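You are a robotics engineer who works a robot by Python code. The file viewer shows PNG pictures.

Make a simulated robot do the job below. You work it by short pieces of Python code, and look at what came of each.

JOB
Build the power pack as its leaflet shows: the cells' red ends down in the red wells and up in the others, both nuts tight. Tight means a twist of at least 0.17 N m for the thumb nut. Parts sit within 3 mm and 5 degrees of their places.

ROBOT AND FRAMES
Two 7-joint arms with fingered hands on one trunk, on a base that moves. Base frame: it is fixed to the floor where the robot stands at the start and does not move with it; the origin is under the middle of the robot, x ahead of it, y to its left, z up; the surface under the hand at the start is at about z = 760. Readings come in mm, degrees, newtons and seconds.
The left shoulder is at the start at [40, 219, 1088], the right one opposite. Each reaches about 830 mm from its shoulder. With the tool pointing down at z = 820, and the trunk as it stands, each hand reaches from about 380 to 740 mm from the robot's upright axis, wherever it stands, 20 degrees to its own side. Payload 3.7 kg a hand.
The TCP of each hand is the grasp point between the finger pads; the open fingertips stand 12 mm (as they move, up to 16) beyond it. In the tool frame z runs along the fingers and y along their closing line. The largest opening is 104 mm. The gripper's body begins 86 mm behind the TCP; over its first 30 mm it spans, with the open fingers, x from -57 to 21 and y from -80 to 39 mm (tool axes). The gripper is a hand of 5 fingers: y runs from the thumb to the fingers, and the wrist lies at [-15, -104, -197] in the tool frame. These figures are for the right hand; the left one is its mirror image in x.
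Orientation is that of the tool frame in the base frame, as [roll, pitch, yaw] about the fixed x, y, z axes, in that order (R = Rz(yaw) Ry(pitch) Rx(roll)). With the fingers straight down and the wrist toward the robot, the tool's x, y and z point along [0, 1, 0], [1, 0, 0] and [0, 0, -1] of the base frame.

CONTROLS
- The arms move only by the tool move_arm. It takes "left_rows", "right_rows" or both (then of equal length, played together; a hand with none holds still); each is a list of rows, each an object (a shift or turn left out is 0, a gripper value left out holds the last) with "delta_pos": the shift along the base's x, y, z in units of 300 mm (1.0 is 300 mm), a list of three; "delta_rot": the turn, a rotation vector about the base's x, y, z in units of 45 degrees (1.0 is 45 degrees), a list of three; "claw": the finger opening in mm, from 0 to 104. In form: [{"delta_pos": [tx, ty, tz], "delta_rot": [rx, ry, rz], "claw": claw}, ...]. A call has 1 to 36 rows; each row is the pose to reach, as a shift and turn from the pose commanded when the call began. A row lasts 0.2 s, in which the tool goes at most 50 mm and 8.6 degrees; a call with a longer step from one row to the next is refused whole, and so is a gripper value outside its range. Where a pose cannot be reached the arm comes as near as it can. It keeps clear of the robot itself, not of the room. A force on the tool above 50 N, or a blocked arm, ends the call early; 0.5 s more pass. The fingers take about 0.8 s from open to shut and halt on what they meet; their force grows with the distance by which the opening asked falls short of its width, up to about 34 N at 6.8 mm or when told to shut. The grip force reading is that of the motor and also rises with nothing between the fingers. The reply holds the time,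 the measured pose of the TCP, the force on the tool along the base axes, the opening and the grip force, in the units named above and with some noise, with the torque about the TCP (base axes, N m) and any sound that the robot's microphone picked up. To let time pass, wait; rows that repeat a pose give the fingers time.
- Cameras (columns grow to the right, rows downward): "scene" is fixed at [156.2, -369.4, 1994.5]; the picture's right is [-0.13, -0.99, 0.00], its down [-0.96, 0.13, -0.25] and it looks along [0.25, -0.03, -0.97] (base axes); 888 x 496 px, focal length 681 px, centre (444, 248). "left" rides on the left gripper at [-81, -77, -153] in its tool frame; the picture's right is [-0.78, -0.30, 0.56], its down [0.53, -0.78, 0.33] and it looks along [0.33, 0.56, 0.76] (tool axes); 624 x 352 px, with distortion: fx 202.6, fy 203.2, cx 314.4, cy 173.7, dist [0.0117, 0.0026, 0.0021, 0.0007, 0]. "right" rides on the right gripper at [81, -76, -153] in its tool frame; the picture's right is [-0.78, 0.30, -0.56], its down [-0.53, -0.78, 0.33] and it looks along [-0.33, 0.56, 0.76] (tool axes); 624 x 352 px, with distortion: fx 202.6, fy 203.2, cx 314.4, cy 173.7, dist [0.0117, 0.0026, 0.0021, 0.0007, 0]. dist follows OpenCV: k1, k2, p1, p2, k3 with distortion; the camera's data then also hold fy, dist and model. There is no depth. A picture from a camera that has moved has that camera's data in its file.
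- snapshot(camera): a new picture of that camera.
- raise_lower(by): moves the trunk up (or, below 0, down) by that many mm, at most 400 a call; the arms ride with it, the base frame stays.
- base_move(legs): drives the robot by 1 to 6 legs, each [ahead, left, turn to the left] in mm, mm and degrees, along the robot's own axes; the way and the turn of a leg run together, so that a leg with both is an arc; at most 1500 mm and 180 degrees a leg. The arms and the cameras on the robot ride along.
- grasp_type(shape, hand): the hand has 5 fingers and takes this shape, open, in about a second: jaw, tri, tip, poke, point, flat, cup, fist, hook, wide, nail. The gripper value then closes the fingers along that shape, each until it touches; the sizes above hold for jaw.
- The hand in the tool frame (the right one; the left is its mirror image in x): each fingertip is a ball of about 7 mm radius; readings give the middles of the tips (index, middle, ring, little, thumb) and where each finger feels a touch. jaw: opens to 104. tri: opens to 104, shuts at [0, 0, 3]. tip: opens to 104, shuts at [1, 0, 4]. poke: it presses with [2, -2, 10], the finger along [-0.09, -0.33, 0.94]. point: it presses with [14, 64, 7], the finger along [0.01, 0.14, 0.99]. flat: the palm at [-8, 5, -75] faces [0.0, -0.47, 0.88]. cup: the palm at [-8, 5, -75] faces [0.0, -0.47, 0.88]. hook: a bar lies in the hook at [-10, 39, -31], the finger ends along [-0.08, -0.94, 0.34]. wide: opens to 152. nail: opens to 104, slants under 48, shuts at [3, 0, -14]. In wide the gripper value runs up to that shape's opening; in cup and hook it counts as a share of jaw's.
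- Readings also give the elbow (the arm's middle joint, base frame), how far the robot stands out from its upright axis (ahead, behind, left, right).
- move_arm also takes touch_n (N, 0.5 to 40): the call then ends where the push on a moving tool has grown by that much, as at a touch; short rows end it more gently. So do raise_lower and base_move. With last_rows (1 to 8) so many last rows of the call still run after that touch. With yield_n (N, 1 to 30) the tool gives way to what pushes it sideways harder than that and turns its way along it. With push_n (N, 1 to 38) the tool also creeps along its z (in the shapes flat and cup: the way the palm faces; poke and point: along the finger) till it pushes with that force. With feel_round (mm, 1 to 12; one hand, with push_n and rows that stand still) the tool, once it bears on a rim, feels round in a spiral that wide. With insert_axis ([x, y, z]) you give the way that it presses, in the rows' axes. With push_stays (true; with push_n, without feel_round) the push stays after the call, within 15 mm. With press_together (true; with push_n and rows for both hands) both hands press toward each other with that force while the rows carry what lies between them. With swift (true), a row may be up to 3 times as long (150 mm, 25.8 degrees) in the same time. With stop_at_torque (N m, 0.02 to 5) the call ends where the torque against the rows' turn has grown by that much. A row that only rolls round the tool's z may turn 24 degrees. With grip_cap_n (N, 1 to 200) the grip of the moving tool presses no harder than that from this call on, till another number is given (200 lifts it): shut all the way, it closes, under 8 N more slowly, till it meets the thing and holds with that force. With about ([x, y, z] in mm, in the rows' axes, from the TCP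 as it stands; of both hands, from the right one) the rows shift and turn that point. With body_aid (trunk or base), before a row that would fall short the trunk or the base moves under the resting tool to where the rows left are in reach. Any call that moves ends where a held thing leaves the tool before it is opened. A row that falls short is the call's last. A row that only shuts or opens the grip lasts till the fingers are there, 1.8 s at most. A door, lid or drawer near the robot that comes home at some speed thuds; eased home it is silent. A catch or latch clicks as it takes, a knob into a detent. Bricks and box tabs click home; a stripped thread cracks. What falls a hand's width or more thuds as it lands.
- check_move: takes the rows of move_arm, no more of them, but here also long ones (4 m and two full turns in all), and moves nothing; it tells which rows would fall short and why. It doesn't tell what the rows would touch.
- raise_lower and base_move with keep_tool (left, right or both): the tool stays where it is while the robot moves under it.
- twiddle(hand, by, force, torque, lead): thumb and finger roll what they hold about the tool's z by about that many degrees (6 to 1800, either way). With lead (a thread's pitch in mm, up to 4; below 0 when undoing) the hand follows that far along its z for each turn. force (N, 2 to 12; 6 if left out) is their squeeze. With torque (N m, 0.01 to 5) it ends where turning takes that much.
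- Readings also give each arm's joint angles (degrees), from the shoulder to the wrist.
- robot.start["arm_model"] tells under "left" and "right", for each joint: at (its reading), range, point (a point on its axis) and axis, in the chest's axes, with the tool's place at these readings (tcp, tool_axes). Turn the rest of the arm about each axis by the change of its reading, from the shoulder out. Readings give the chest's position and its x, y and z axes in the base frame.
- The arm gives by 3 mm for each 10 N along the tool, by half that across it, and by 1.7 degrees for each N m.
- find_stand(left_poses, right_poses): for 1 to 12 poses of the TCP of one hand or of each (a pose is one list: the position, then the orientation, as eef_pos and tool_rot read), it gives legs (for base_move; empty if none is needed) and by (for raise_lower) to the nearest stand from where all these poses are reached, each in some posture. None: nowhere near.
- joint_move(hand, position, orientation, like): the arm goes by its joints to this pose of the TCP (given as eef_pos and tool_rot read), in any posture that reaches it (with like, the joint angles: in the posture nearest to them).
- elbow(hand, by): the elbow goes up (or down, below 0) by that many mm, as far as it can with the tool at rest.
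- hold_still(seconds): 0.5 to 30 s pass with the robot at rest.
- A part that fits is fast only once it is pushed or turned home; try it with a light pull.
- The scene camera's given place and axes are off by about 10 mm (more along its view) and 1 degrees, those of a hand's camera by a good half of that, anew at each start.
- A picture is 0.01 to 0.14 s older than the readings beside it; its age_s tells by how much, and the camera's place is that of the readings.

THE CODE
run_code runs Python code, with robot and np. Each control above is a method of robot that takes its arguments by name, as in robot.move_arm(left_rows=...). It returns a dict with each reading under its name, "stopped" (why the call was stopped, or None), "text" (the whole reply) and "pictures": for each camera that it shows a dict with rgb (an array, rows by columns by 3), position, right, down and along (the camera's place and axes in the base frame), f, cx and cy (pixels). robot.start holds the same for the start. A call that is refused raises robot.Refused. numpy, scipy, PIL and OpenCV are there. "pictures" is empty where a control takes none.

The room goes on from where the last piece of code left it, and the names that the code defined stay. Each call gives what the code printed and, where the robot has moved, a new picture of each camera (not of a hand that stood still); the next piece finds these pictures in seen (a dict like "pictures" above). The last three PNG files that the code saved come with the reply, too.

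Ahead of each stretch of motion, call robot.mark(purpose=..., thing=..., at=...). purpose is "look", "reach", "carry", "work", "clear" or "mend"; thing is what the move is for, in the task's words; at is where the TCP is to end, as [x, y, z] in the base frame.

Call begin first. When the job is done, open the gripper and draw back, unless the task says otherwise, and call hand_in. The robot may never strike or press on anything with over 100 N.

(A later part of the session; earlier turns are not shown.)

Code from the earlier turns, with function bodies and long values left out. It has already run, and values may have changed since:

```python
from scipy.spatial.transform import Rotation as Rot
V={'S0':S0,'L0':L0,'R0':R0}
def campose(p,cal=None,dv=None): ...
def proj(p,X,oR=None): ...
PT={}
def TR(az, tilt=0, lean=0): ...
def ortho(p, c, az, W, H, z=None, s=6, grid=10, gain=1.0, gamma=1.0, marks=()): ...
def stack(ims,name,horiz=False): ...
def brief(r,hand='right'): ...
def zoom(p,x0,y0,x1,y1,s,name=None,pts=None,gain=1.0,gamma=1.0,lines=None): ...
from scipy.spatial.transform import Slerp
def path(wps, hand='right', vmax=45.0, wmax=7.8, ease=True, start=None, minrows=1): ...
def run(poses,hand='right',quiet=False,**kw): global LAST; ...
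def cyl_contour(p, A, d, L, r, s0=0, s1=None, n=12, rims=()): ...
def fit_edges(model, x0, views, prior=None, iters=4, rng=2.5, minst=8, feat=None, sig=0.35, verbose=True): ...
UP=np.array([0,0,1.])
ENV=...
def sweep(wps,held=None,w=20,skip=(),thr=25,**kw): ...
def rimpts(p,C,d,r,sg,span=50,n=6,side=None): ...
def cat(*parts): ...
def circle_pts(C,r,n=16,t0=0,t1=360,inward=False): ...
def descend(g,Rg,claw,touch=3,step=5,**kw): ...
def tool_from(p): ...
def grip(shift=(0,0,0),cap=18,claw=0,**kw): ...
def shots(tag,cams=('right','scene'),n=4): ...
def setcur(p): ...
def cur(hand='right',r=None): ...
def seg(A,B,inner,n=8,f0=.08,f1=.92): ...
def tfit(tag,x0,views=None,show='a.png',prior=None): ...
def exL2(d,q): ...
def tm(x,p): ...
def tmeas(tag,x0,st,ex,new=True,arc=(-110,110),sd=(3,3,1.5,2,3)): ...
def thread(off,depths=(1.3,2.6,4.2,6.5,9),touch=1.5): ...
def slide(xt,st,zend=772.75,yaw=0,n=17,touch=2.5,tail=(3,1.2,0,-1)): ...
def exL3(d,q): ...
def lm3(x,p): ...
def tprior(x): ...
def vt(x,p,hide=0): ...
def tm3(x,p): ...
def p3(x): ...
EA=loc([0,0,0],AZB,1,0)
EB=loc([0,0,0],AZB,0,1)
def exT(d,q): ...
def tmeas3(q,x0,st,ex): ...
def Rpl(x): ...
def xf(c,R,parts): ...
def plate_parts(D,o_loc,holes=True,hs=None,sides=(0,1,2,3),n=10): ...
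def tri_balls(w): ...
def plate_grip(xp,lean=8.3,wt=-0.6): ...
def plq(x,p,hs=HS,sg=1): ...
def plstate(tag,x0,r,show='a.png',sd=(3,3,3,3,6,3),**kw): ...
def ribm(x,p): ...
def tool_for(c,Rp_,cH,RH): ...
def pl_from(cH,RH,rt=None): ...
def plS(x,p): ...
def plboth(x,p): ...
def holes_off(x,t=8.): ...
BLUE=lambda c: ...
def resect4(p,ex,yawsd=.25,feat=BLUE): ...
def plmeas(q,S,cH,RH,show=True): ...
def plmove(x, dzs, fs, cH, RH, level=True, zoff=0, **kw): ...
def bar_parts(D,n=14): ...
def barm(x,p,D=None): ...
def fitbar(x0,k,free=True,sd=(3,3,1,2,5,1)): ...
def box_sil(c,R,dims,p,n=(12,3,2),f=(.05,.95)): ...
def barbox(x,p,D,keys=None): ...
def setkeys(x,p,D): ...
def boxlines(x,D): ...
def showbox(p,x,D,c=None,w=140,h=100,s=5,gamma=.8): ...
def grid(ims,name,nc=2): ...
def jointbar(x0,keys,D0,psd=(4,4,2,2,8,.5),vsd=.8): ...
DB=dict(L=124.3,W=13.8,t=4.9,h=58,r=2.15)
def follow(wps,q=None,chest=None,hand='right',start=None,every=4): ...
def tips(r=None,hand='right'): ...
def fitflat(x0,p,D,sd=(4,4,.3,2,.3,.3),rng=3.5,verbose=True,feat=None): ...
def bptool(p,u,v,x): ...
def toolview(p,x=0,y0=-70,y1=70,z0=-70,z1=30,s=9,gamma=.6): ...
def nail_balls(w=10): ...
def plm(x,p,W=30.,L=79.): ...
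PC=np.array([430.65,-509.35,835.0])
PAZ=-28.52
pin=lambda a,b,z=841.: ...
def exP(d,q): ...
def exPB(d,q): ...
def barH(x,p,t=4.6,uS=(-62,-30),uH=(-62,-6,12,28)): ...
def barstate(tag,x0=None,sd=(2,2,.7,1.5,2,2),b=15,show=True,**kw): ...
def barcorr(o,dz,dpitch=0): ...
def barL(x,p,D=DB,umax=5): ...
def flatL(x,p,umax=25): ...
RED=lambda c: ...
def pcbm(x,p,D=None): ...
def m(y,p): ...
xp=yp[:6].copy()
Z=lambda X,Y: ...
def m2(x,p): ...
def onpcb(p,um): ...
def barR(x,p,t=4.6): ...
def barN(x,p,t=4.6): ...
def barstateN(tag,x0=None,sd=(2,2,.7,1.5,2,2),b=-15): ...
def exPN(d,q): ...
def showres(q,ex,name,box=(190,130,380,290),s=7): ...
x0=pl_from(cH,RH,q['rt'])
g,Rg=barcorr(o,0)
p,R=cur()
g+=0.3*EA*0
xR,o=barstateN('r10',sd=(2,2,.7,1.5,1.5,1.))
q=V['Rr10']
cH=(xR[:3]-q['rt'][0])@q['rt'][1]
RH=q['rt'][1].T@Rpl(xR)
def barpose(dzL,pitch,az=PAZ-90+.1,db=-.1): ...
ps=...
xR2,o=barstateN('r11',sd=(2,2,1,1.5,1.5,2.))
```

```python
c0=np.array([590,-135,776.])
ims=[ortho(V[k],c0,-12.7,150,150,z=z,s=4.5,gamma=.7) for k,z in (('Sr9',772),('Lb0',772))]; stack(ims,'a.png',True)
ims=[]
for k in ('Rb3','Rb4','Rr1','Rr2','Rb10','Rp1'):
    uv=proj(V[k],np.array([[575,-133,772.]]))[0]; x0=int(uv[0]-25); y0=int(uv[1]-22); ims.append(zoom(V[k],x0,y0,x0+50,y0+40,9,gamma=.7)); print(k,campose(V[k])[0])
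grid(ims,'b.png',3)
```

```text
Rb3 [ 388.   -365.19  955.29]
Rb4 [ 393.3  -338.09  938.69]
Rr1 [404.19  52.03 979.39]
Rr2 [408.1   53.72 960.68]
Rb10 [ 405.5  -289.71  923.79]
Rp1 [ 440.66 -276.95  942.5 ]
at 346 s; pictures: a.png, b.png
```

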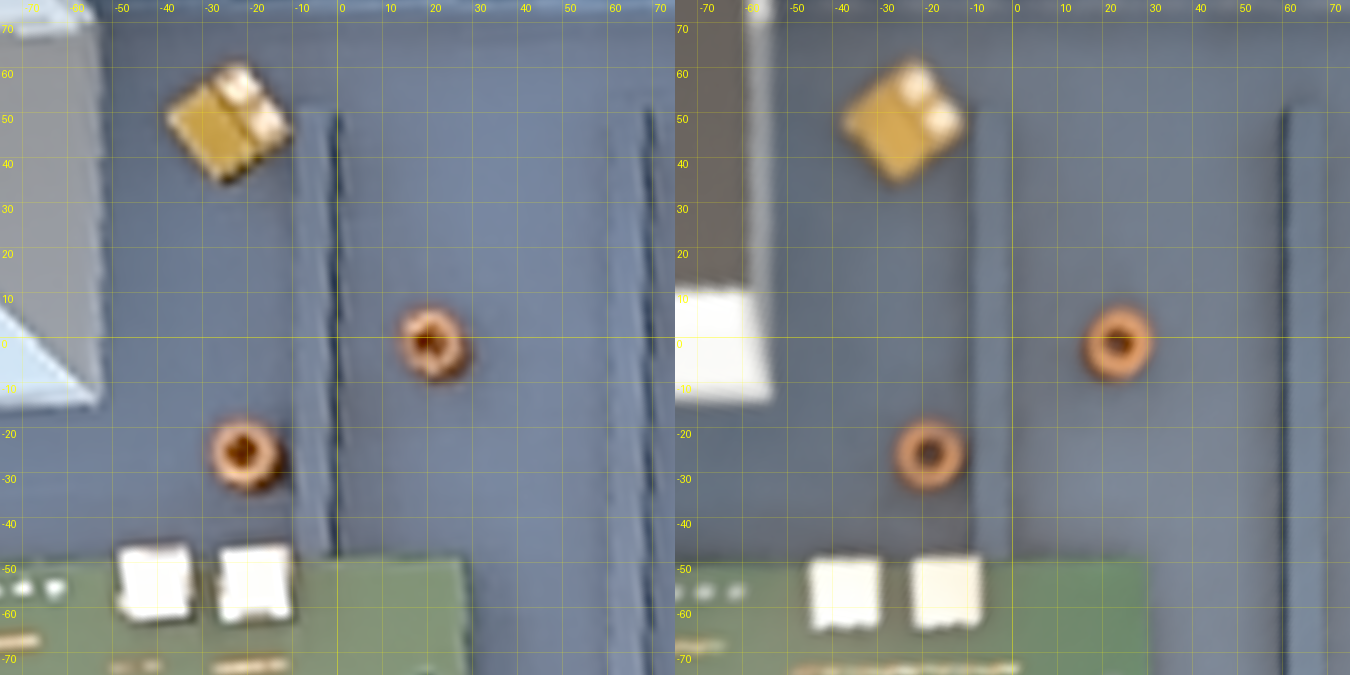

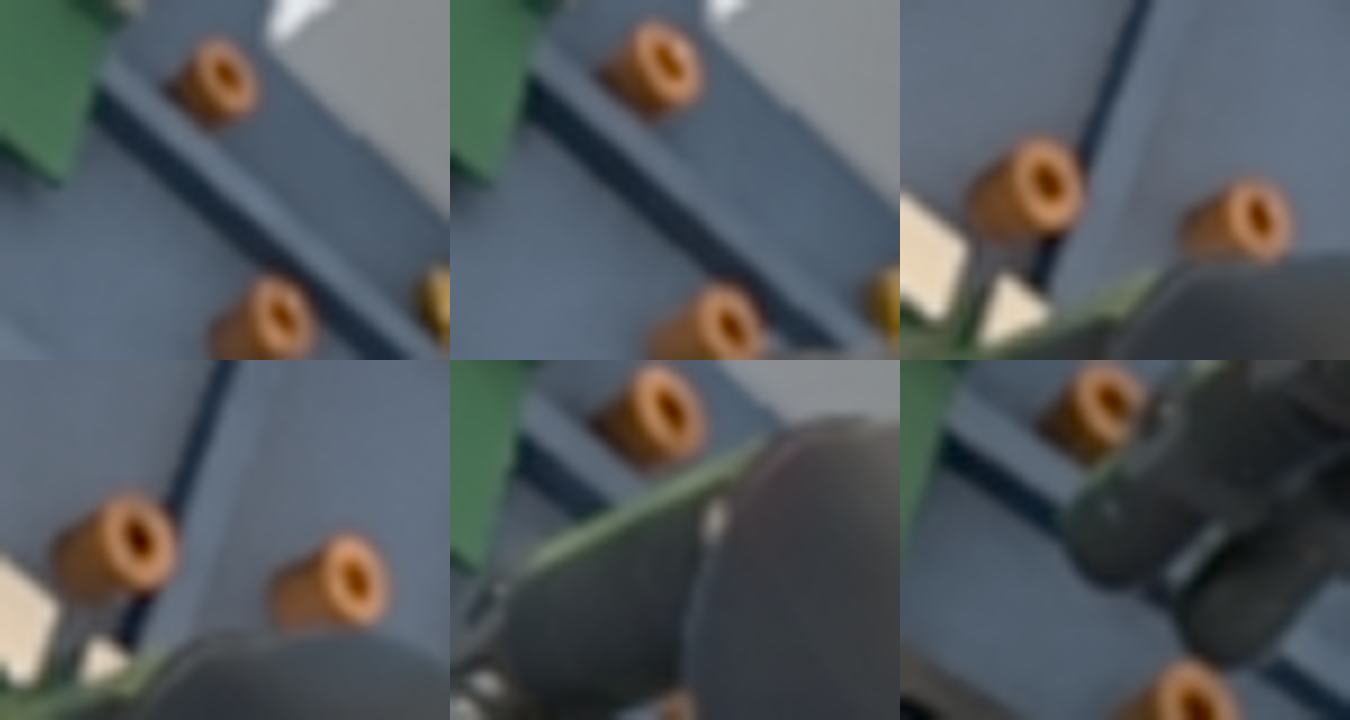

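```python
FL=764.7
def ringm(c,top,ro,ri,p,bottom=True,z0=FL):
    T=np.r_[c[:2],top]; parts=[cyl_contour(p,np.r_[c[:2],z0],UP,top-z0,ro,(top-z0)*.3,(top-z0)*.9,4),rimpts(p,T,UP,ro,1,span=75,n=8,side=-1),circle_pts(T,ri,8,inward=True)]
    if bottom: parts.append(rimpts(p,np.r_[c[:2],z0],UP,ro,-1,span=50,n=4,side=1))
    return cat(*parts)
ORG=lambda c:c[...,0]-c[...,2]
def fitring(c0,keys,top=777.):
    for i,k in enumerate(keys): V[k]['_i']=i
    y0=np.r_[c0[:2],top,7,3.3,np.zeros(3*len(keys))]
    def m(y,p):
        d=y[5+3*p['_i']:8+3*p['_i']]; return ringm(y[:2]+d[:2],y[2]+d[2],y[3],y[4],p,bottom=p['cam']=='right' and p is V['Rb3'] or p is V['Rr2'],z0=FL+d[2])
    return fit_edges(m,y0,[V[k] for k in keys],lambda y:(y-y0)/np.r_[3,3,3,1,1,[.8]*(3*len(keys))],iters=7,rng=2.5,minst=5,feat=lambda c:c[...,0])
yA=fitring([568.5,-109.8],['Rb4','Rr1','Rr2','Lb0','Sr9']); yB=fitring([582.9,-156],['Rb3','Rr2','Lb0','Sr9'])
def ringlines(c,top,ro,ri,z0=FL):
    t=np.linspace(0,2*np.pi,25); C=lambda r,z:np.c_[c[0]+r*np.cos(t),c[1]+r*np.sin(t),z+0*t]; return [C(ro,top),C(ri,top),C(ro,z0)]
ims=[]
for k in ('Rb3','Rr2','Lb0','Sr9'):
    uv=proj(V[k],np.array([[575,-133,772.]]))[0]; x0=int(uv[0]-28); y0=int(uv[1]-26); ims.append(zoom(V[k],x0,y0,x0+56,y0+54,11,gamma=.7,lines=ringlines(yA[:2],*yA[2:5])+ringlines(yB[:2],*yB[2:5])))
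grid(ims,'b.png',2)
```

```text
fit [ 567.57 -110.66  776.18    6.73    2.86   -0.41    0.6     0.45   -0.28   -0.85    0.37   -0.65   -0.18   -0.52    0.75   -0.36    0.21    0.53    0.73    0.32] +- [0.45 0.41 0.6  0.07 0.1  0.55 0.68 0.6  0.54 0.58 0.62 0.54 0.59 0.61 0.44 0.42 0.79 0.47 0.47 0.76] n [22, 24, 26, 24, 24] rms 0.23
fit [ 582.75 -156.35  775.33    6.58    2.75    0.13    1.03    1.09   -0.89   -0.93    0.26    0.32   -0.91    0.35    0.43    0.79    0.27] +- [0.46 0.46 0.37 0.08 0.11 0.58 0.61 0.53 0.56 0.61 0.54 0.46 0.48 0.78 0.5  0.48 0.76] n [28, 28, 24, 24] rms 0.28
at 346 s; pictures: b.png
```

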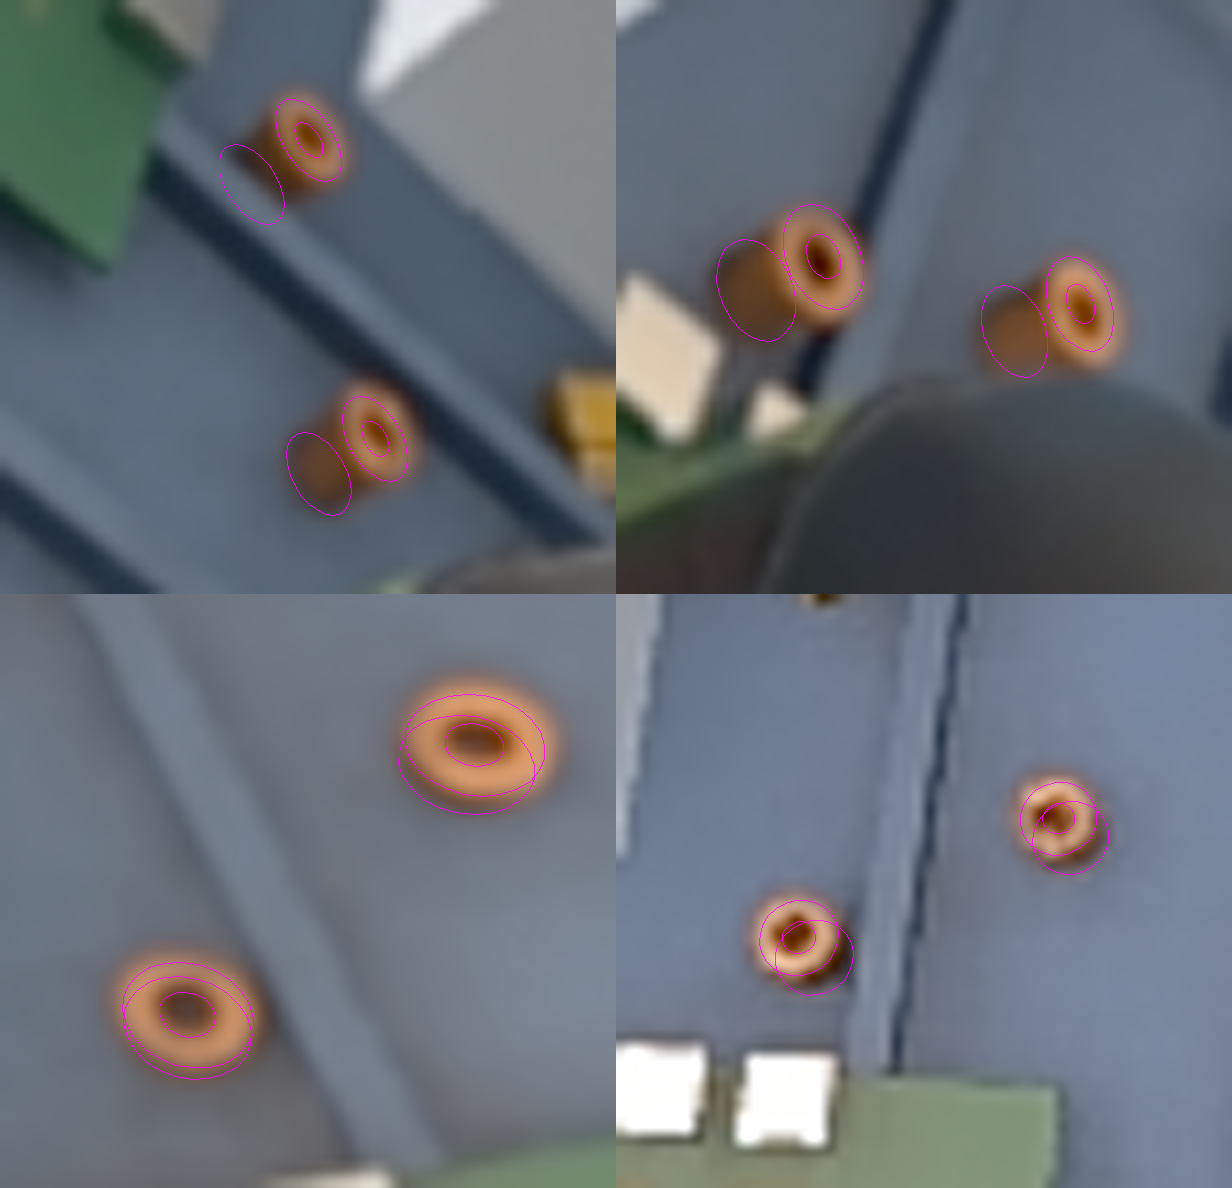

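```python
p,R=cur(); Rn=TR(-26,0,0); g=np.array([432,-490,890.])
robot.mark(purpose='clear',thing='red bus bar',at=list(map(float,g)))
sl=Slerp([0,1],Rot.from_matrix([R,Rn]))
r=run([(p,R,17),(p+[0,0,5],R,17),(p+[1,1,20],sl(.3).as_matrix(),20),(p+(g-p)*[.4,.4,.72],sl(.8).as_matrix(),30),(g,Rn,50)])
robot.mark(purpose='reach',thing='orange ring',at=[583,-156,777])
r=robot.grasp_type(shape='tri',hand='right'); LAST=r; brief(r); handballs=tri_balls
Rv,S=shots('o1',n=8); resect4(Rv,exPN,feat=None)
ortho(Rv,pin(0,0,839.6),PAZ,180,70,s=7.5,gamma=.55,marks=[(pin(a,b),2.1) for a in (-58,58) for b in (-15,15)]).save('a.png'); zoom(S,455,200,595,305,9,'b.png',gamma=.7)
```

```text
t 347.8 stopped: None | pos [428.9, -489.7, 891.2] rot [-179.8, -0.1, 64.0] F [0.3, 0.0, 0.3] T [-0.01, -0.02, -0.02] w 50.7 gf 0.1
  q [112.6, 90.1, -95.5, 109.4, 69.7, -79.7, 44.8] tips [1.6, 31.7, -12.6] [0.1, -31.9, -12.7] chest [0.7, -0.6, 999.6]
  >> right joints allow a turn about the tool's z of: [130.0, -130.0]
t 348.7 stopped: None | pos [428.9, -489.8, 890.9] rot [-179.9, -0.1, 64.0] F [0.5, 0.1, 0.9] T [-0.01, -0.01, -0.02] w 95.0 gf 0.1
  q [112.6, 90.1, -95.6, 109.4, 69.6, -79.6, 44.8] tips [7.2, 58.4, 3.0] [0.4, -58.6, 2.0] chest [0.6, -0.7, 999.6]
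fit [ 0.63 -1.18 -1.13  0.3 ] +- [0.16 0.14 0.47 0.12] n [74] rms 0.38
at 349 s; pictures: scene, right, a.png, b.png
```

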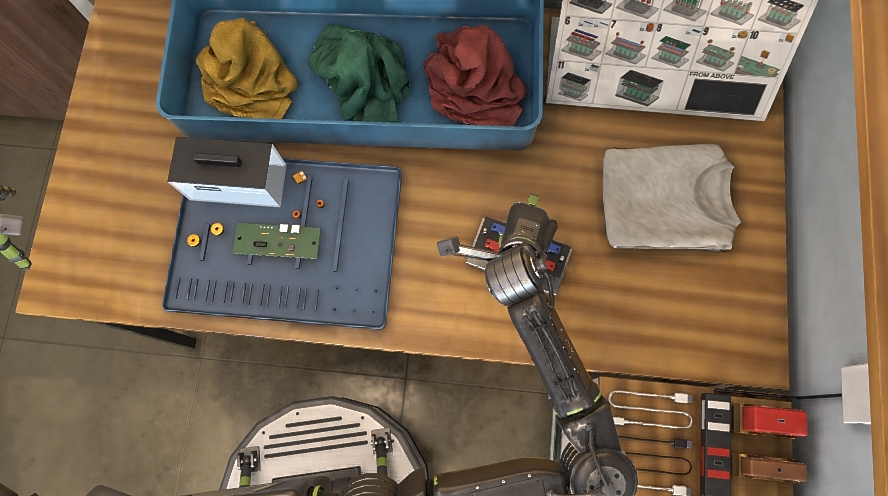

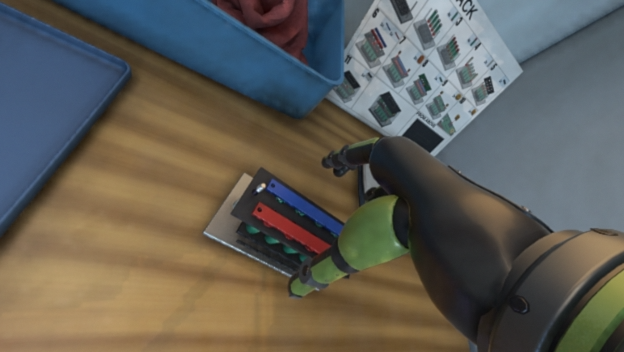

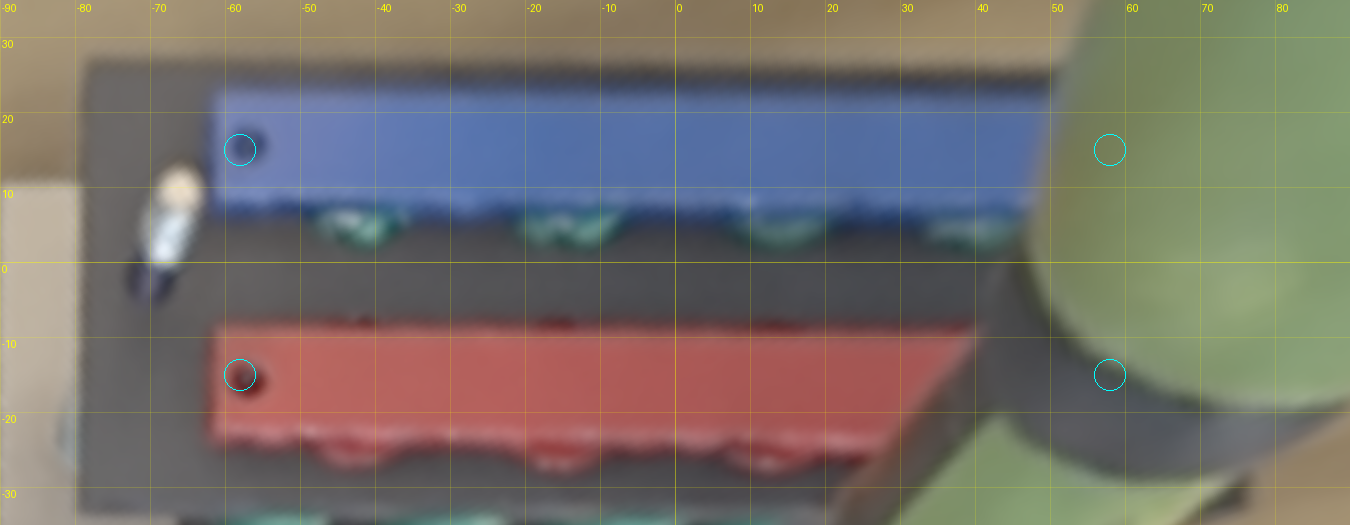

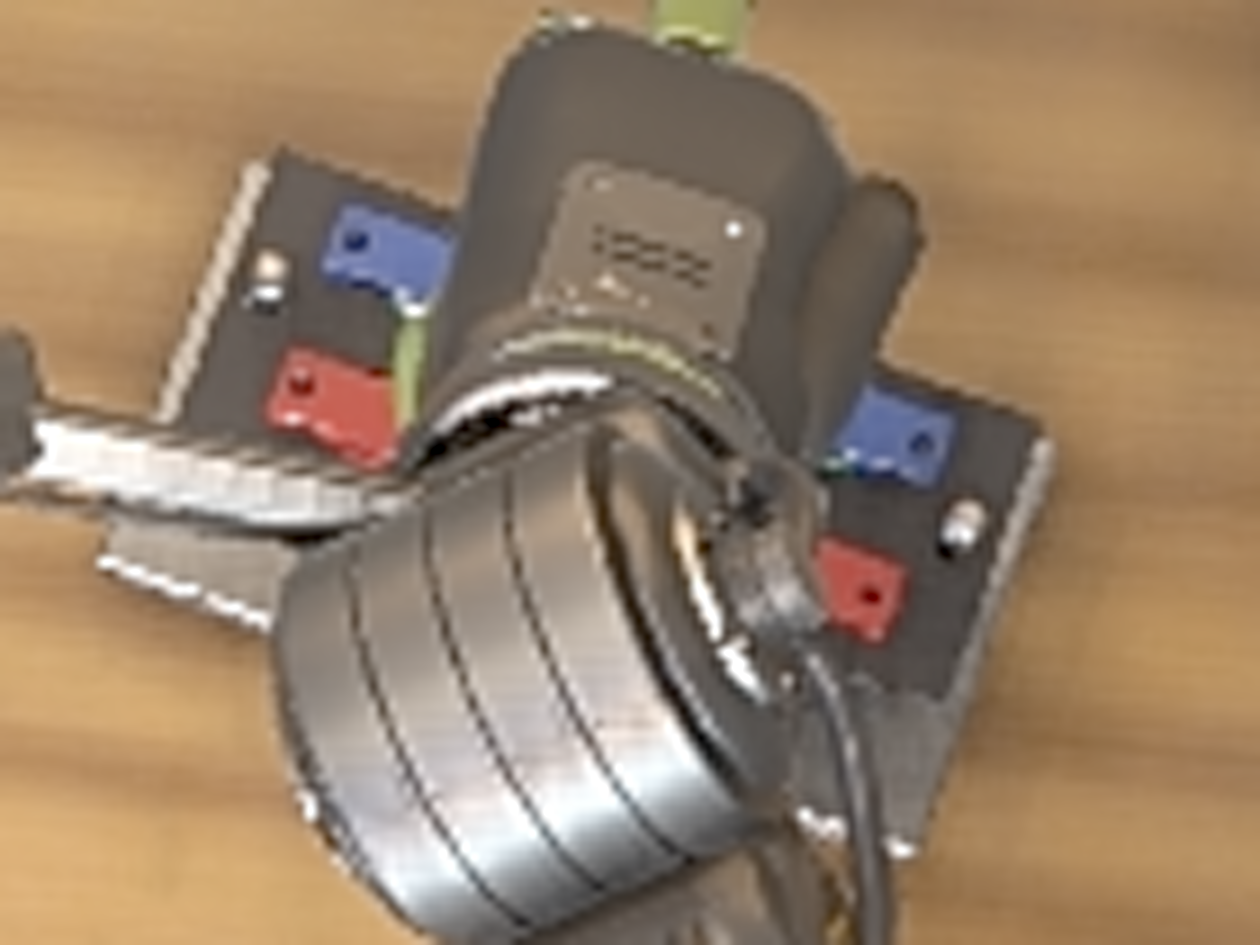

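```python
RE=True; x0=np.r_[pin(0,-15,839.8),PAZ-90,0,0]; xRed=fit_edges(barN,x0,[Rv,S],lambda x:(x-x0)/np.array([2,2,2,2,2,3]),iters=6,rng=2.5,minst=5,feat=RED); print((xRed[:3]-x0[:3])@EA,(xRed[:3]-x0[:3])@EB)
ENV['pcb']=('b',np.r_[xp[:2],0],xp[3]+90,79,30,781)
rB=np.r_[yB[:2],776.]; Rg=TR(-12.7); g=np.r_[rB[:2],794.]-Rg@[0,1.2,0]
p,R=cur(); wps=[(np.array([470,-400,888.]),TR(-22),20),(g+[-10,-40,30],Rg,20),(g+[0,0,7],Rg,20)]
sweep(wps+[(g-[0,0,17],Rg,20)],w=20,skip=('tray','table'))
r=run(path(wps)+[(g+[0,0,2],Rg,20),(g,Rg,20)])
Rv,S=shots('o2',n=6); print(r['right_fingertips'])
def ring1(p,c0,top=776.2,z0=FL,sd=(3,3,.4),bottom=True,ro=6.75,ri=2.9):
    x0=np.r_[c0[:2],top]; h=top-z0
    return fit_edges(lambda x,q:ringm(x[:2],x[2],ro,ri,q,bottom,x[2]-h),x0,[p],lambda x:(x-x0)/np.array(sd),iters=7,rng=3.5,minst=5,feat=lambda c:c[...,0])
c=ring1(Rv,rB); t,R=Rv['rt']; print((c-t)@R)
zoom(Rv,260,150,380,270,9,'a.png',gamma=.7,lines=ringlines(c,c[2],6.75,2.9))
```

```text
fit [ 417.48 -503.43  836.82 -118.33   -1.13    0.6 ] +- [0.33 0.3  1.23 0.36 1.77 1.14] n [33, 35] rms 0.32
1.087832847444745 0.5985753000832951
clear {'studL': (14.6, 0.15), 'pcb': (14.3, 1.0)} rows 11
t 352.4 stopped: None | pos [581.6, -158.5, 795.3] rot [180.0, 0.4, 77.5] F [0.3, -1.0, 0.8] T [-0.02, 0.0, 0.01] w 19.5 gf 0.0
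  q [97.5, 35.7, -101.2, 95.5, 58.7, -73.2, 79.3] tips [7.6, 16.1, 3.7] [-0.6, -18.2, 2.7] chest [2.6, 1.2, 999.3]
  >> right joints allow a turn about the tool's z of: [110.0, -130.0]
[[7.6, 16.1, 3.7], [-8.7, 16.7, 3.9], [-24.9, -7.2, -54.7], [-36.1, -7.7, -62.0], [-0.6, -18.2, 2.7]]
fit [ 580.33 -157.54  776.13] +- [0.17 0.27 0.39] n [26] rms 0.25
[ 1.03 -1.48 19.24]
at 352 s; pictures: scene, right, a.png
```

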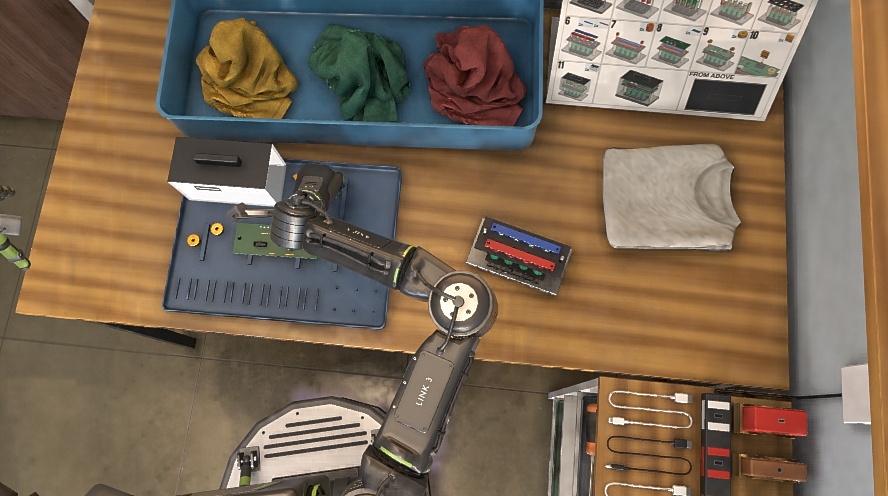

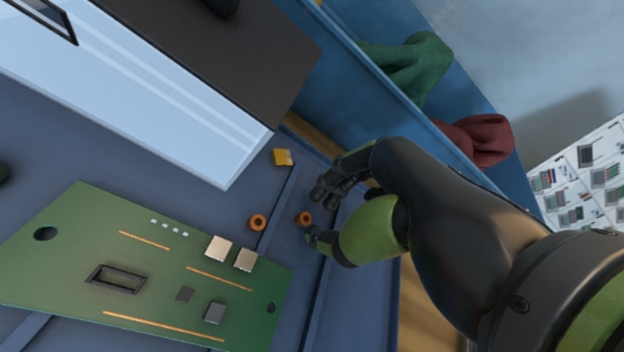

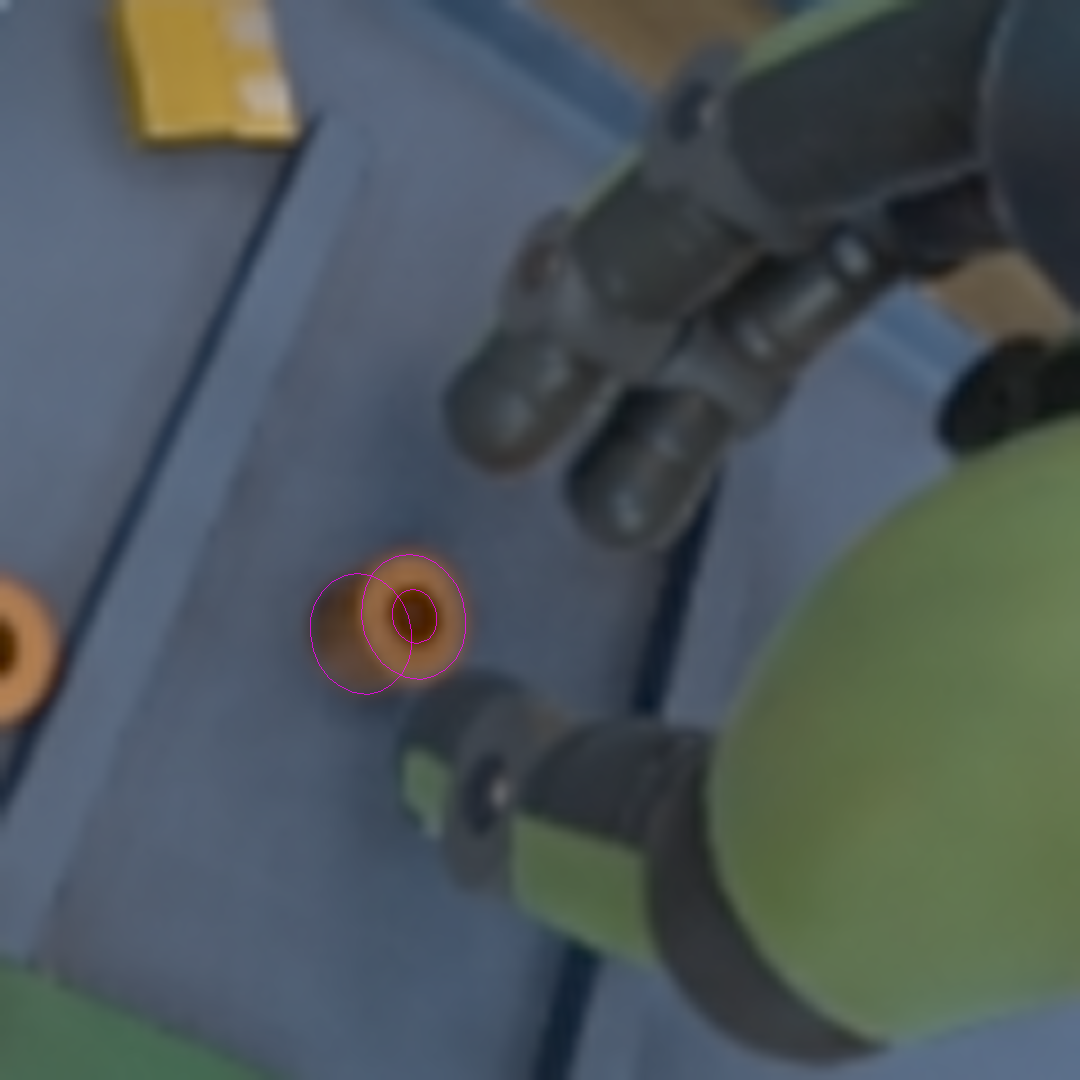

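```python
p,R=cur(); g=np.r_[c[:2],775.0]-R@np.array([-.4,.8,0])
robot.mark(purpose='reach',thing='orange ring',at=list(map(float,g.round())))
r=descend(g,R,None,touch=1.5,step=5)
r=grip((0,0,.4 if r['stopped'] else 0),cap=4); print(r['right_fingertips'])
sR=PT['studR']; robot.mark(purpose='carry',thing='orange ring',at=list(map(float,np.r_[sR[:2],852].round())))
p,R=cur(); r=run([(p+[0,0,h],R,0) for h in (5,14)])
Rv=shots('o3',('right',),6)[0]; t,R=Rv['rt']; c=ring1(Rv,t+R@[-.4,1,0],top=t[2]+.3,z0=t[2]+.3-11.5,bottom=True); print((c-t)@R)
zoom(Rv,280,170,370,260,12,'a.png',gamma=.7,lines=ringlines(c,c[2],6.75,2.9,c[2]-11.5))
```

```text
t 354.4 stopped: stopped in row 5 (right hand): the force on the tool changed by as much as was asked; the commanded pose now lies on the row's line, as far along as the tool got | pos [578.4, -155.6, 777.4] rot [180.0, 0.3, 77.5] F [0.3, 1.0, 0.2] T [-0.02, 0.02, 0.0] w 19.5 gf 0.0
  q [95.9, 35.3, -102.8, 95.6, 56.6, -71.6, 81.3] tips [7.6, 16.1, 3.7] [-0.6, -18.2, 2.7] chest [1.8, 0.0, 999.5]
  >> right_touch: [-, -, -, -, [3.8, -21.5, 12.2]]
  >> right joints allow a turn about the tool's z of: [110.0, -130.0]
  >> stopped in row 5 (right hand): the force on the tool changed by as much as was asked; the commanded pose now lies on the row's line, as far along as the tool got
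t 355.5 stopped: None | pos [579.7, -155.6, 778.0] rot [180.0, 0.4, 77.5] F [0.9, -1.2, 0.0] T [0.01, 0.05, 0.0] w 6.7 gf 3.9
  q [96.0, 35.3, -102.7, 95.7, 56.7, -71.7, 81.4] tips [8.8, 10.7, 3.9] [-0.2, -10.0, 3.3] chest [1.8, 0.0, 999.4]
  >> right_touch: [[5.1, 6.9, 3.9], [-5.0, 6.0, 4.3], -, -, [0.0, -3.7, 2.6]]
  >> right joints allow a turn about the tool's z of: [110.0, -130.0]
[[8.8, 10.7, 3.9], [-8.7, 9.3, 3.5], [-25.2, -7.1, -57.2], [-36.2, -7.7, -62.4], [-0.2, -10.0, 3.3]]
t 356.3 stopped: None | pos [579.3, -155.3, 790.6] rot [180.0, 0.4, 77.5] F [0.8, -0.2, -0.5] T [0.02, 0.03, -0.03] w 3.5 gf 4.0
  q [97.0, 35.4, -101.8, 95.9, 58.0, -72.8, 80.4] tips [8.9, 9.9, 4.1] [0.2, -10.4, 3.6] chest [1.8, 0.0, 999.5]
  >> right_touch: [[4.4, 5.9, 3.9], [-4.8, 4.7, 4.0], -, -, [0.1, -5.4, 2.8]]
  >> right joints allow a turn about the tool's z of: [110.0, -130.0]
fit [ 580.32 -155.55  790.24] +- [0.21 0.29 0.39] n [23] rms 0.31
[-0.22  0.68 -0.17]
at 356 s; pictures: scene, right, a.png
```

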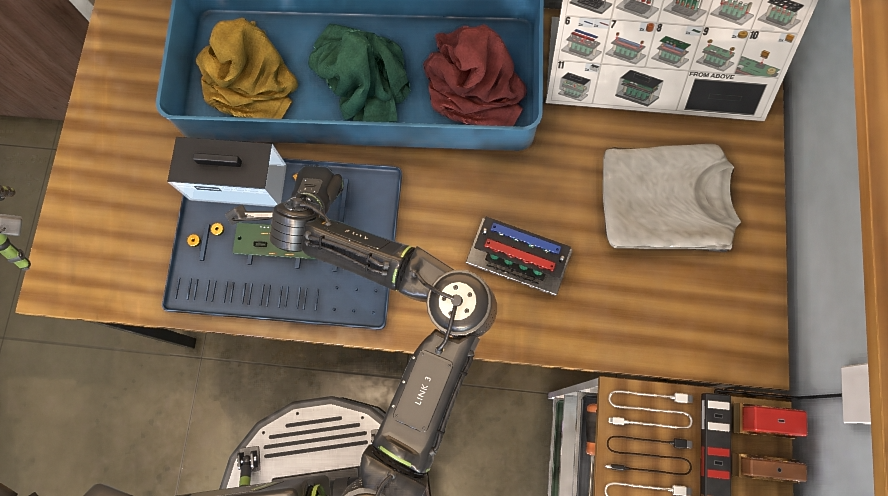

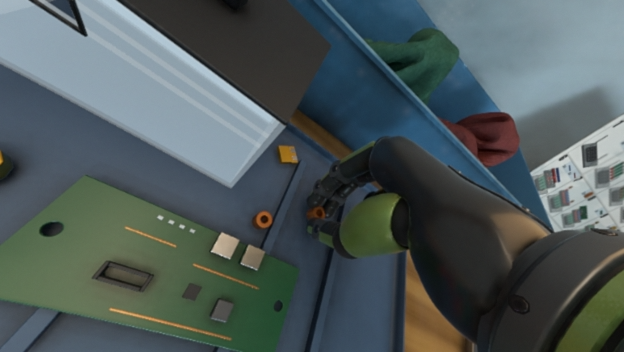

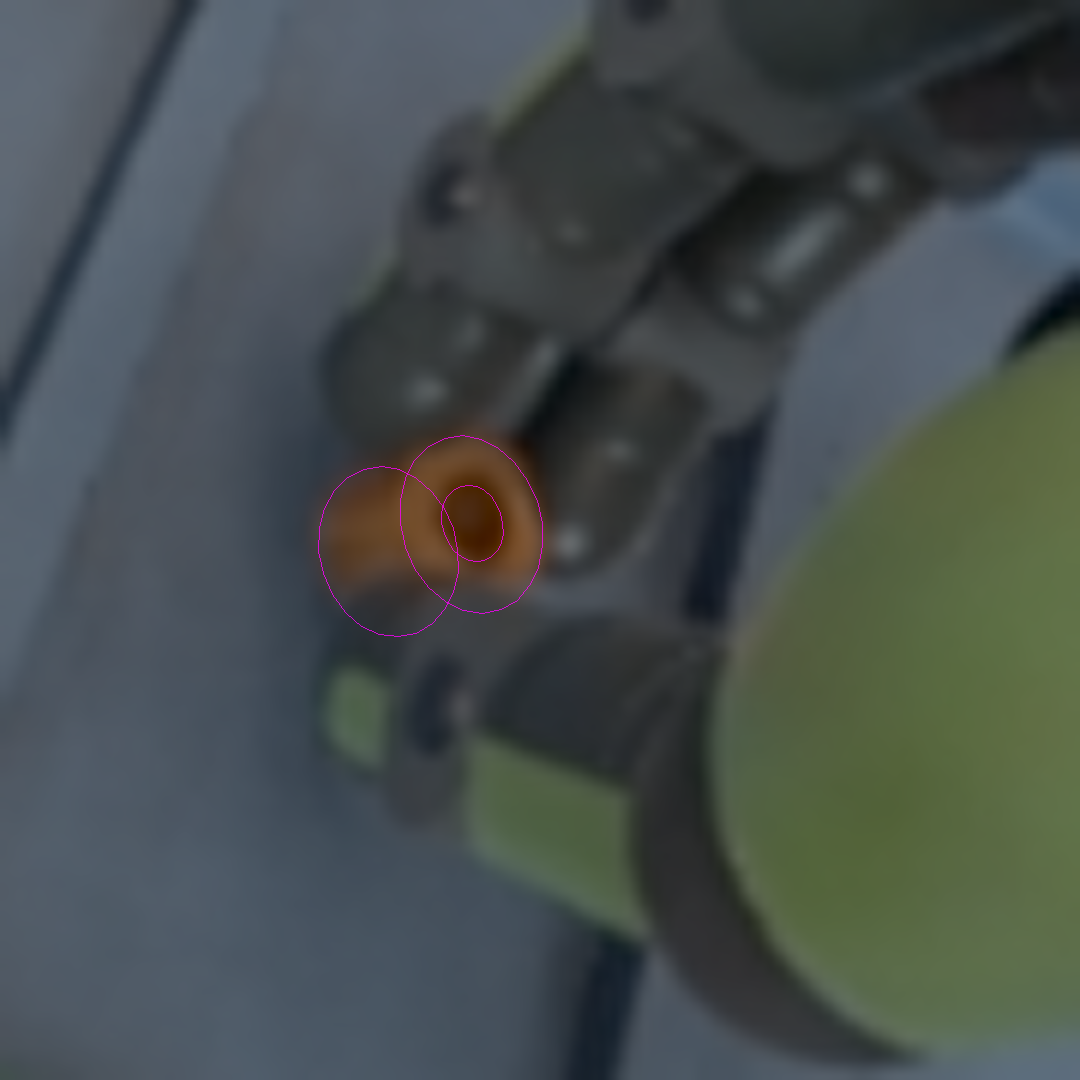

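```python
print(sR,PT['studL'],pin(70,0,863),pin(-70,0,863))
cR=np.array([0,1.4,1.5]); heldR=np.array([[0,1.4,7,7.5]])
Rg=TR(-28.5); gT=np.r_[sR[:2],862.8+5+11.5]-Rg@cR
p,R=cur(); wps=[(p+[-8,-12,24],R,0),(np.array([520,-340,850.]),TR(-19),0),(np.array([450,-480,891.]),TR(-26),0),(gT+[8,16,8],Rg,0),(gT+[0,0,3],Rg,0)]
sweep(wps,held=heldR,w=4,skip=('tray','table')); q_=follow(wps); print(gT)
```

```text
[ 397.51 -570.76  862.79] [ 464.06 -447.72  862.79] [ 397.23 -570.86  863.  ] [ 464.07 -447.84  863.  ]
clear {'studL': (8.9, 0.69), 'studR': (5.8, 1.0)} rows 12
[  98.   37. -101.   97.   59.  -74.   79.] err 0.0 elbow [ 305. -390. 1035.] cam-forearm 109
[ 103.   54. -101.  106.   62.  -75.   73.] err 0.0 elbow [ 239. -462. 1044.] cam-forearm 109
[ 107.   71. -100.  108.   65.  -75.   61.] err 0.0 elbow [ 160. -510. 1034.] cam-forearm 109
[112.  85. -97. 107.  69. -78.  48.] err 0.0 elbow [  85. -531. 1017.] cam-forearm 109
[114.  98. -96. 102.  71. -77.  32.] err 0.0 elbow [  19. -534.  989.] cam-forearm 109
[ 396.28 -570.09  880.8 ]
at 356 s; pictures: none, as the robot has not moved
```

```python
r=run(path(wps,vmax=30)+[(gT+[0,0,1],Rg,0),(gT,Rg,0)]); Rv,S=shots('o4',n=8)
t,R=Rv['rt']; cw=t+R@cR
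zoom(Rv,270,170,360,260,12,'a.png',gamma=.6,lines=ringlines(cw,cw[2],6.75,2.9,cw[2]-11.5)+ringlines(sR,862.8,3,2.3,835)); zoom(Rv,150,100,400,300,5,'b.png',gamma=.6)
```

```text
t 361.3 stopped: None | pos [397.4, -570.8, 882.3] rot [180.0, -0.2, 61.3] F [-0.9, -0.6, -0.3] T [0.04, -0.03, 0.02] w 3.5 gf 3.9
  q [108.3, 97.9, -90.2, 102.3, 71.6, -76.5, 32.6] tips [8.9, 9.9, 4.1] [1.1, -10.1, 3.1] chest [-0.1, -2.4, 995.9]
  >> right_touch: [[5.7, 6.2, 4.4], [-3.3, 4.8, 4.6], -, -, [0.4, -4.4, 3.1]]
  >> right joints allow a turn about the tool's z of: [130.0, -120.0]
at 361 s; pictures: scene, right, a.png, b.png
```

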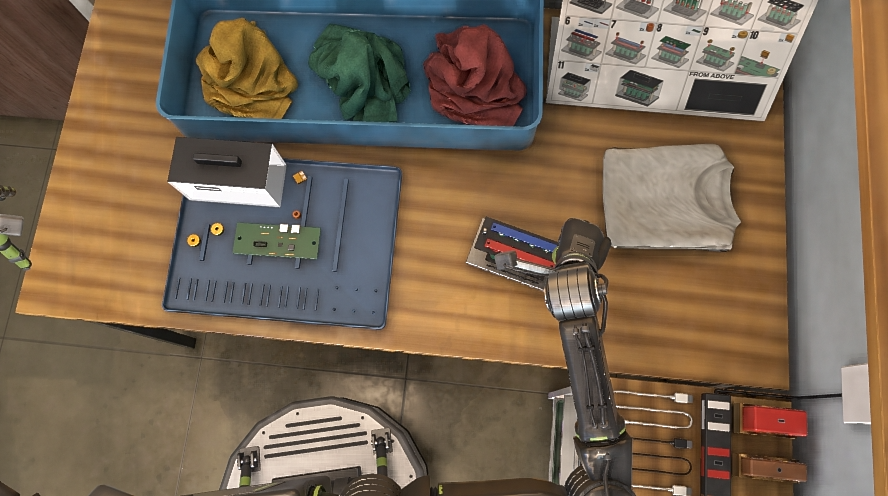

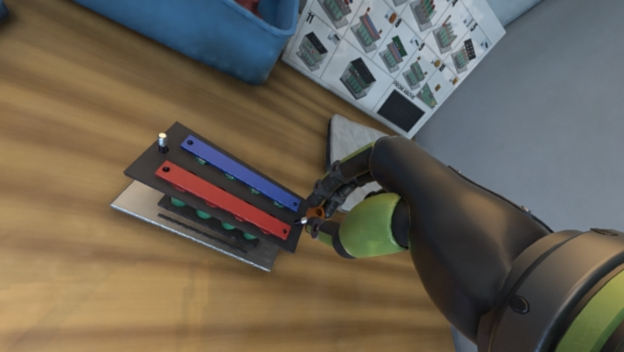

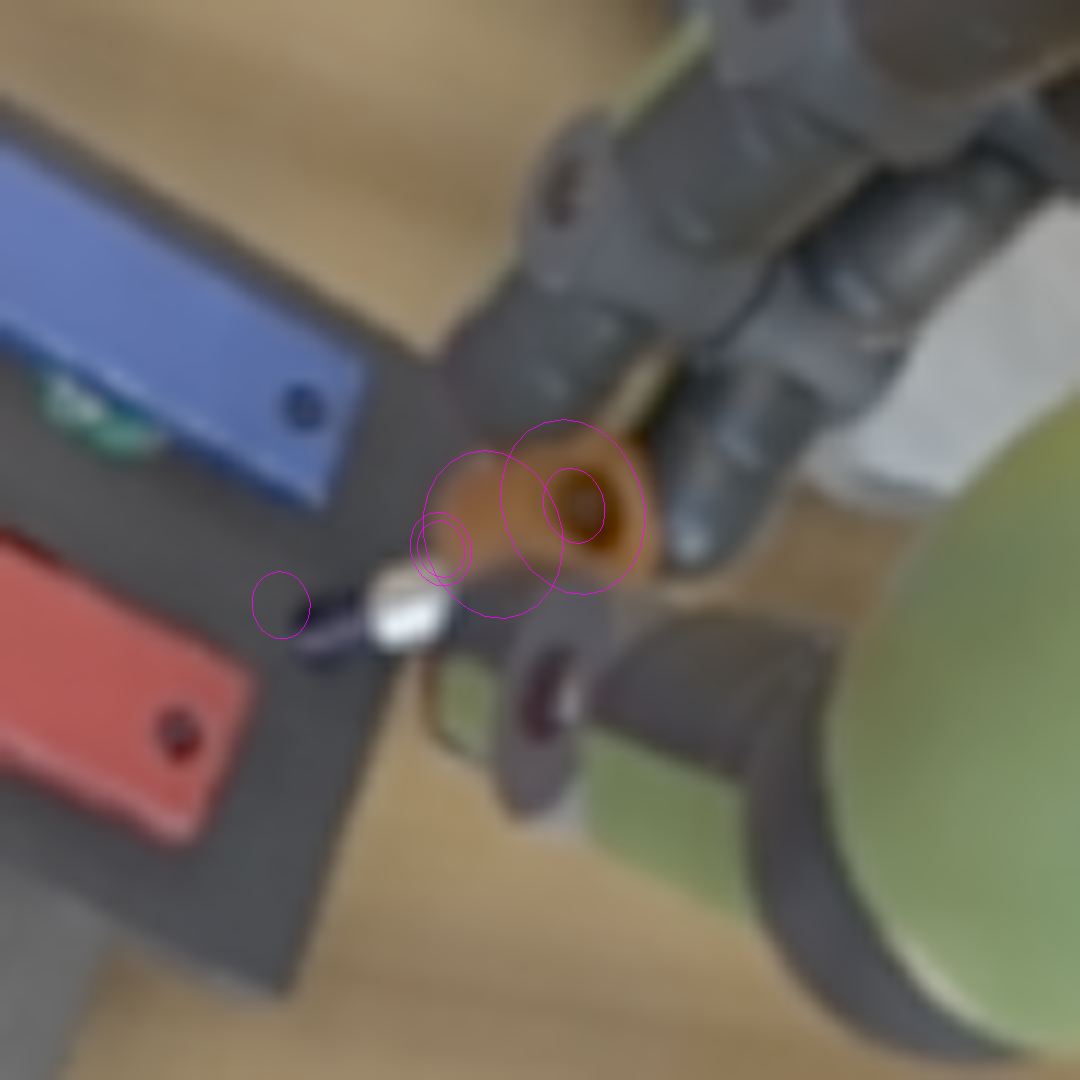

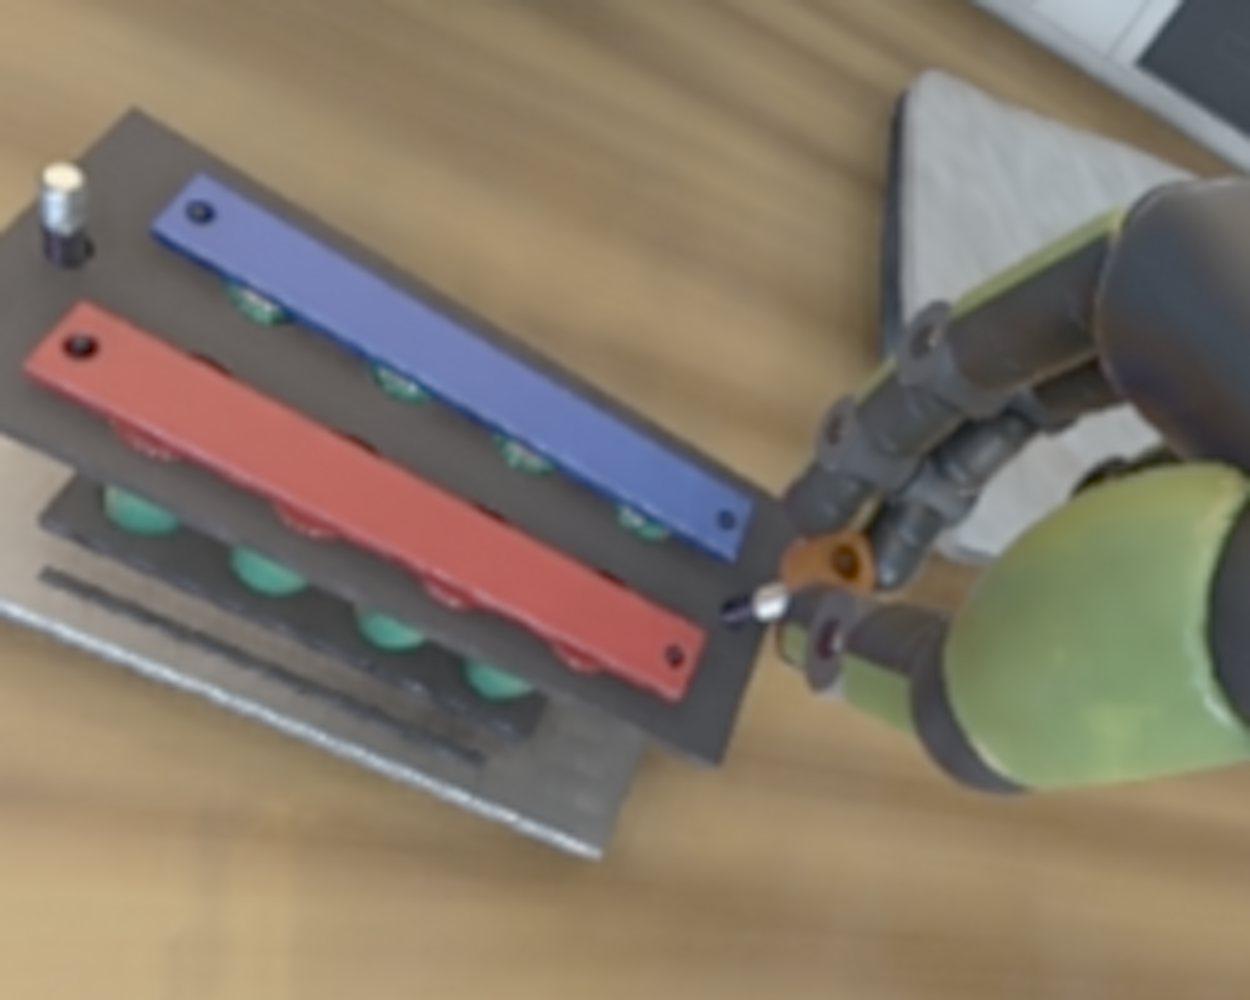

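```python
a=zoom(V['Ro3'],298,196,334,228,18,gamma=.55); b=zoom(Rv,298,196,334,228,18,gamma=.55); stack([a,b],'a.png',True)
def barfitS(b,views):
    x0=np.r_[pin(0,b,839.6),PAZ-90,0,0]
    return fit_edges(lambda x,p:xf(np.array(x[:3]),Rpl(x),bar_parts(DB)),x0,views,lambda x:(x-x0)/np.array([1,1,.2,.5,.2,.2]),iters=5,rng=2,minst=5)
xBlue=barfitS(15,[V['So2']]); xRed=barfitS(-15,[V['So2']])
for x in (xBlue,xRed): print((x[:3]-PC)@EA,(x[:3]-PC)@EB)
def exBars(d,q,right=True):
    A=lambda a,b,z=835.:pin(a,b,z)+d; parts=[]
    for x in (xBlue,xRed):
        Rb=Rpl(x); B=lambda u,v,w=0:x[:3]+Rb@[u,v,w]+d
        parts+=[circle_pts(B(-58,0),2.15,6),seg(B(-60,6.9),B(60 if right else -20,6.9),-3*EB,10)]
        if right: parts+=[circle_pts(B(58,0),2.15,8),seg(B(62.15,-6.9),B(62.15,6.9),-3*EA,4,.2,.8)]
    parts+=[seg(A(-79,-30),A(-79,30),5*EA,8,.03,.95),seg(A(-79,30),A(55 if right else -25,30),-5*EB,12,.03,.97),circle_pts(PT['studL']+d,2.3,6,-90,90),seg(PT['bsNL']+d,PT['bsFL']+d,5*EA,5,.03,.3)]
    if right: parts+=[seg(A(79,-30),A(79,-8),-5*EA,5),seg(PT['bsNR']+d,PT['bsFR']+d,-5*EA,5,.03,.35)]
    return parts
def resect6(p,ex,rng=4.5,sd=(2.5,2.5,1.5,.15,.15,.25)):
    p.pop('dv',None); C0=np.r_[PC[:2],850]
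    def m(x,q):
        X,I,T=cat(*ex(np.zeros(3),q)); Rm=Rot.from_rotvec(np.radians(x[3:])).as_matrix(); f=lambda A:(A-C0)@Rm.T+C0+x[:3]; return f(X),f(I),T@Rm.T
    x=fit_edges(m,np.zeros(6),[p],lambda x:x/np.array(sd),iters=8,rng=rng,minst=5)
    Ri=Rot.from_rotvec(-np.radians(x[3:])).as_matrix(); g=lambda P:Ri@(P-C0-x[:3])+C0; o=campose(p)[0]; t,R=tool_from(p)
    p['dv']=np.r_[g(o)-o,-x[3:]]; p['rt']=(g(t),Ri@R); return x
resect6(Rv,exBars); setcur(Rv); showres(Rv,exBars,'b.png',box=(110,105,340,280),s=6); t,R=Rv['rt']; print(t,(sR-t)@R)
```

```text
fit [ 445.08 -517.51  839.63 -118.65    0.02    0.  ] +- [0.15 0.17 0.2  0.16 0.2  0.2 ] n [50] rms 0.23
fit [ 417.49 -502.81  839.62 -118.88    0.02    0.01] +- [0.15 0.18 0.2  0.16 0.2  0.2 ] n [50] rms 0.24
0.3158978275301006 16.5741566058571
0.5064598044626137 -14.686112022199804
fit [-3.05 -2.52  2.27 -0.21 -0.19 -0.06] +- [0.1  0.09 0.17 0.12 0.13 0.08] n [96] rms 0.32
[ 398.91 -569.47  879.08] [-1.87 -0.53 16.29]
at 361 s; pictures: a.png, b.png
```

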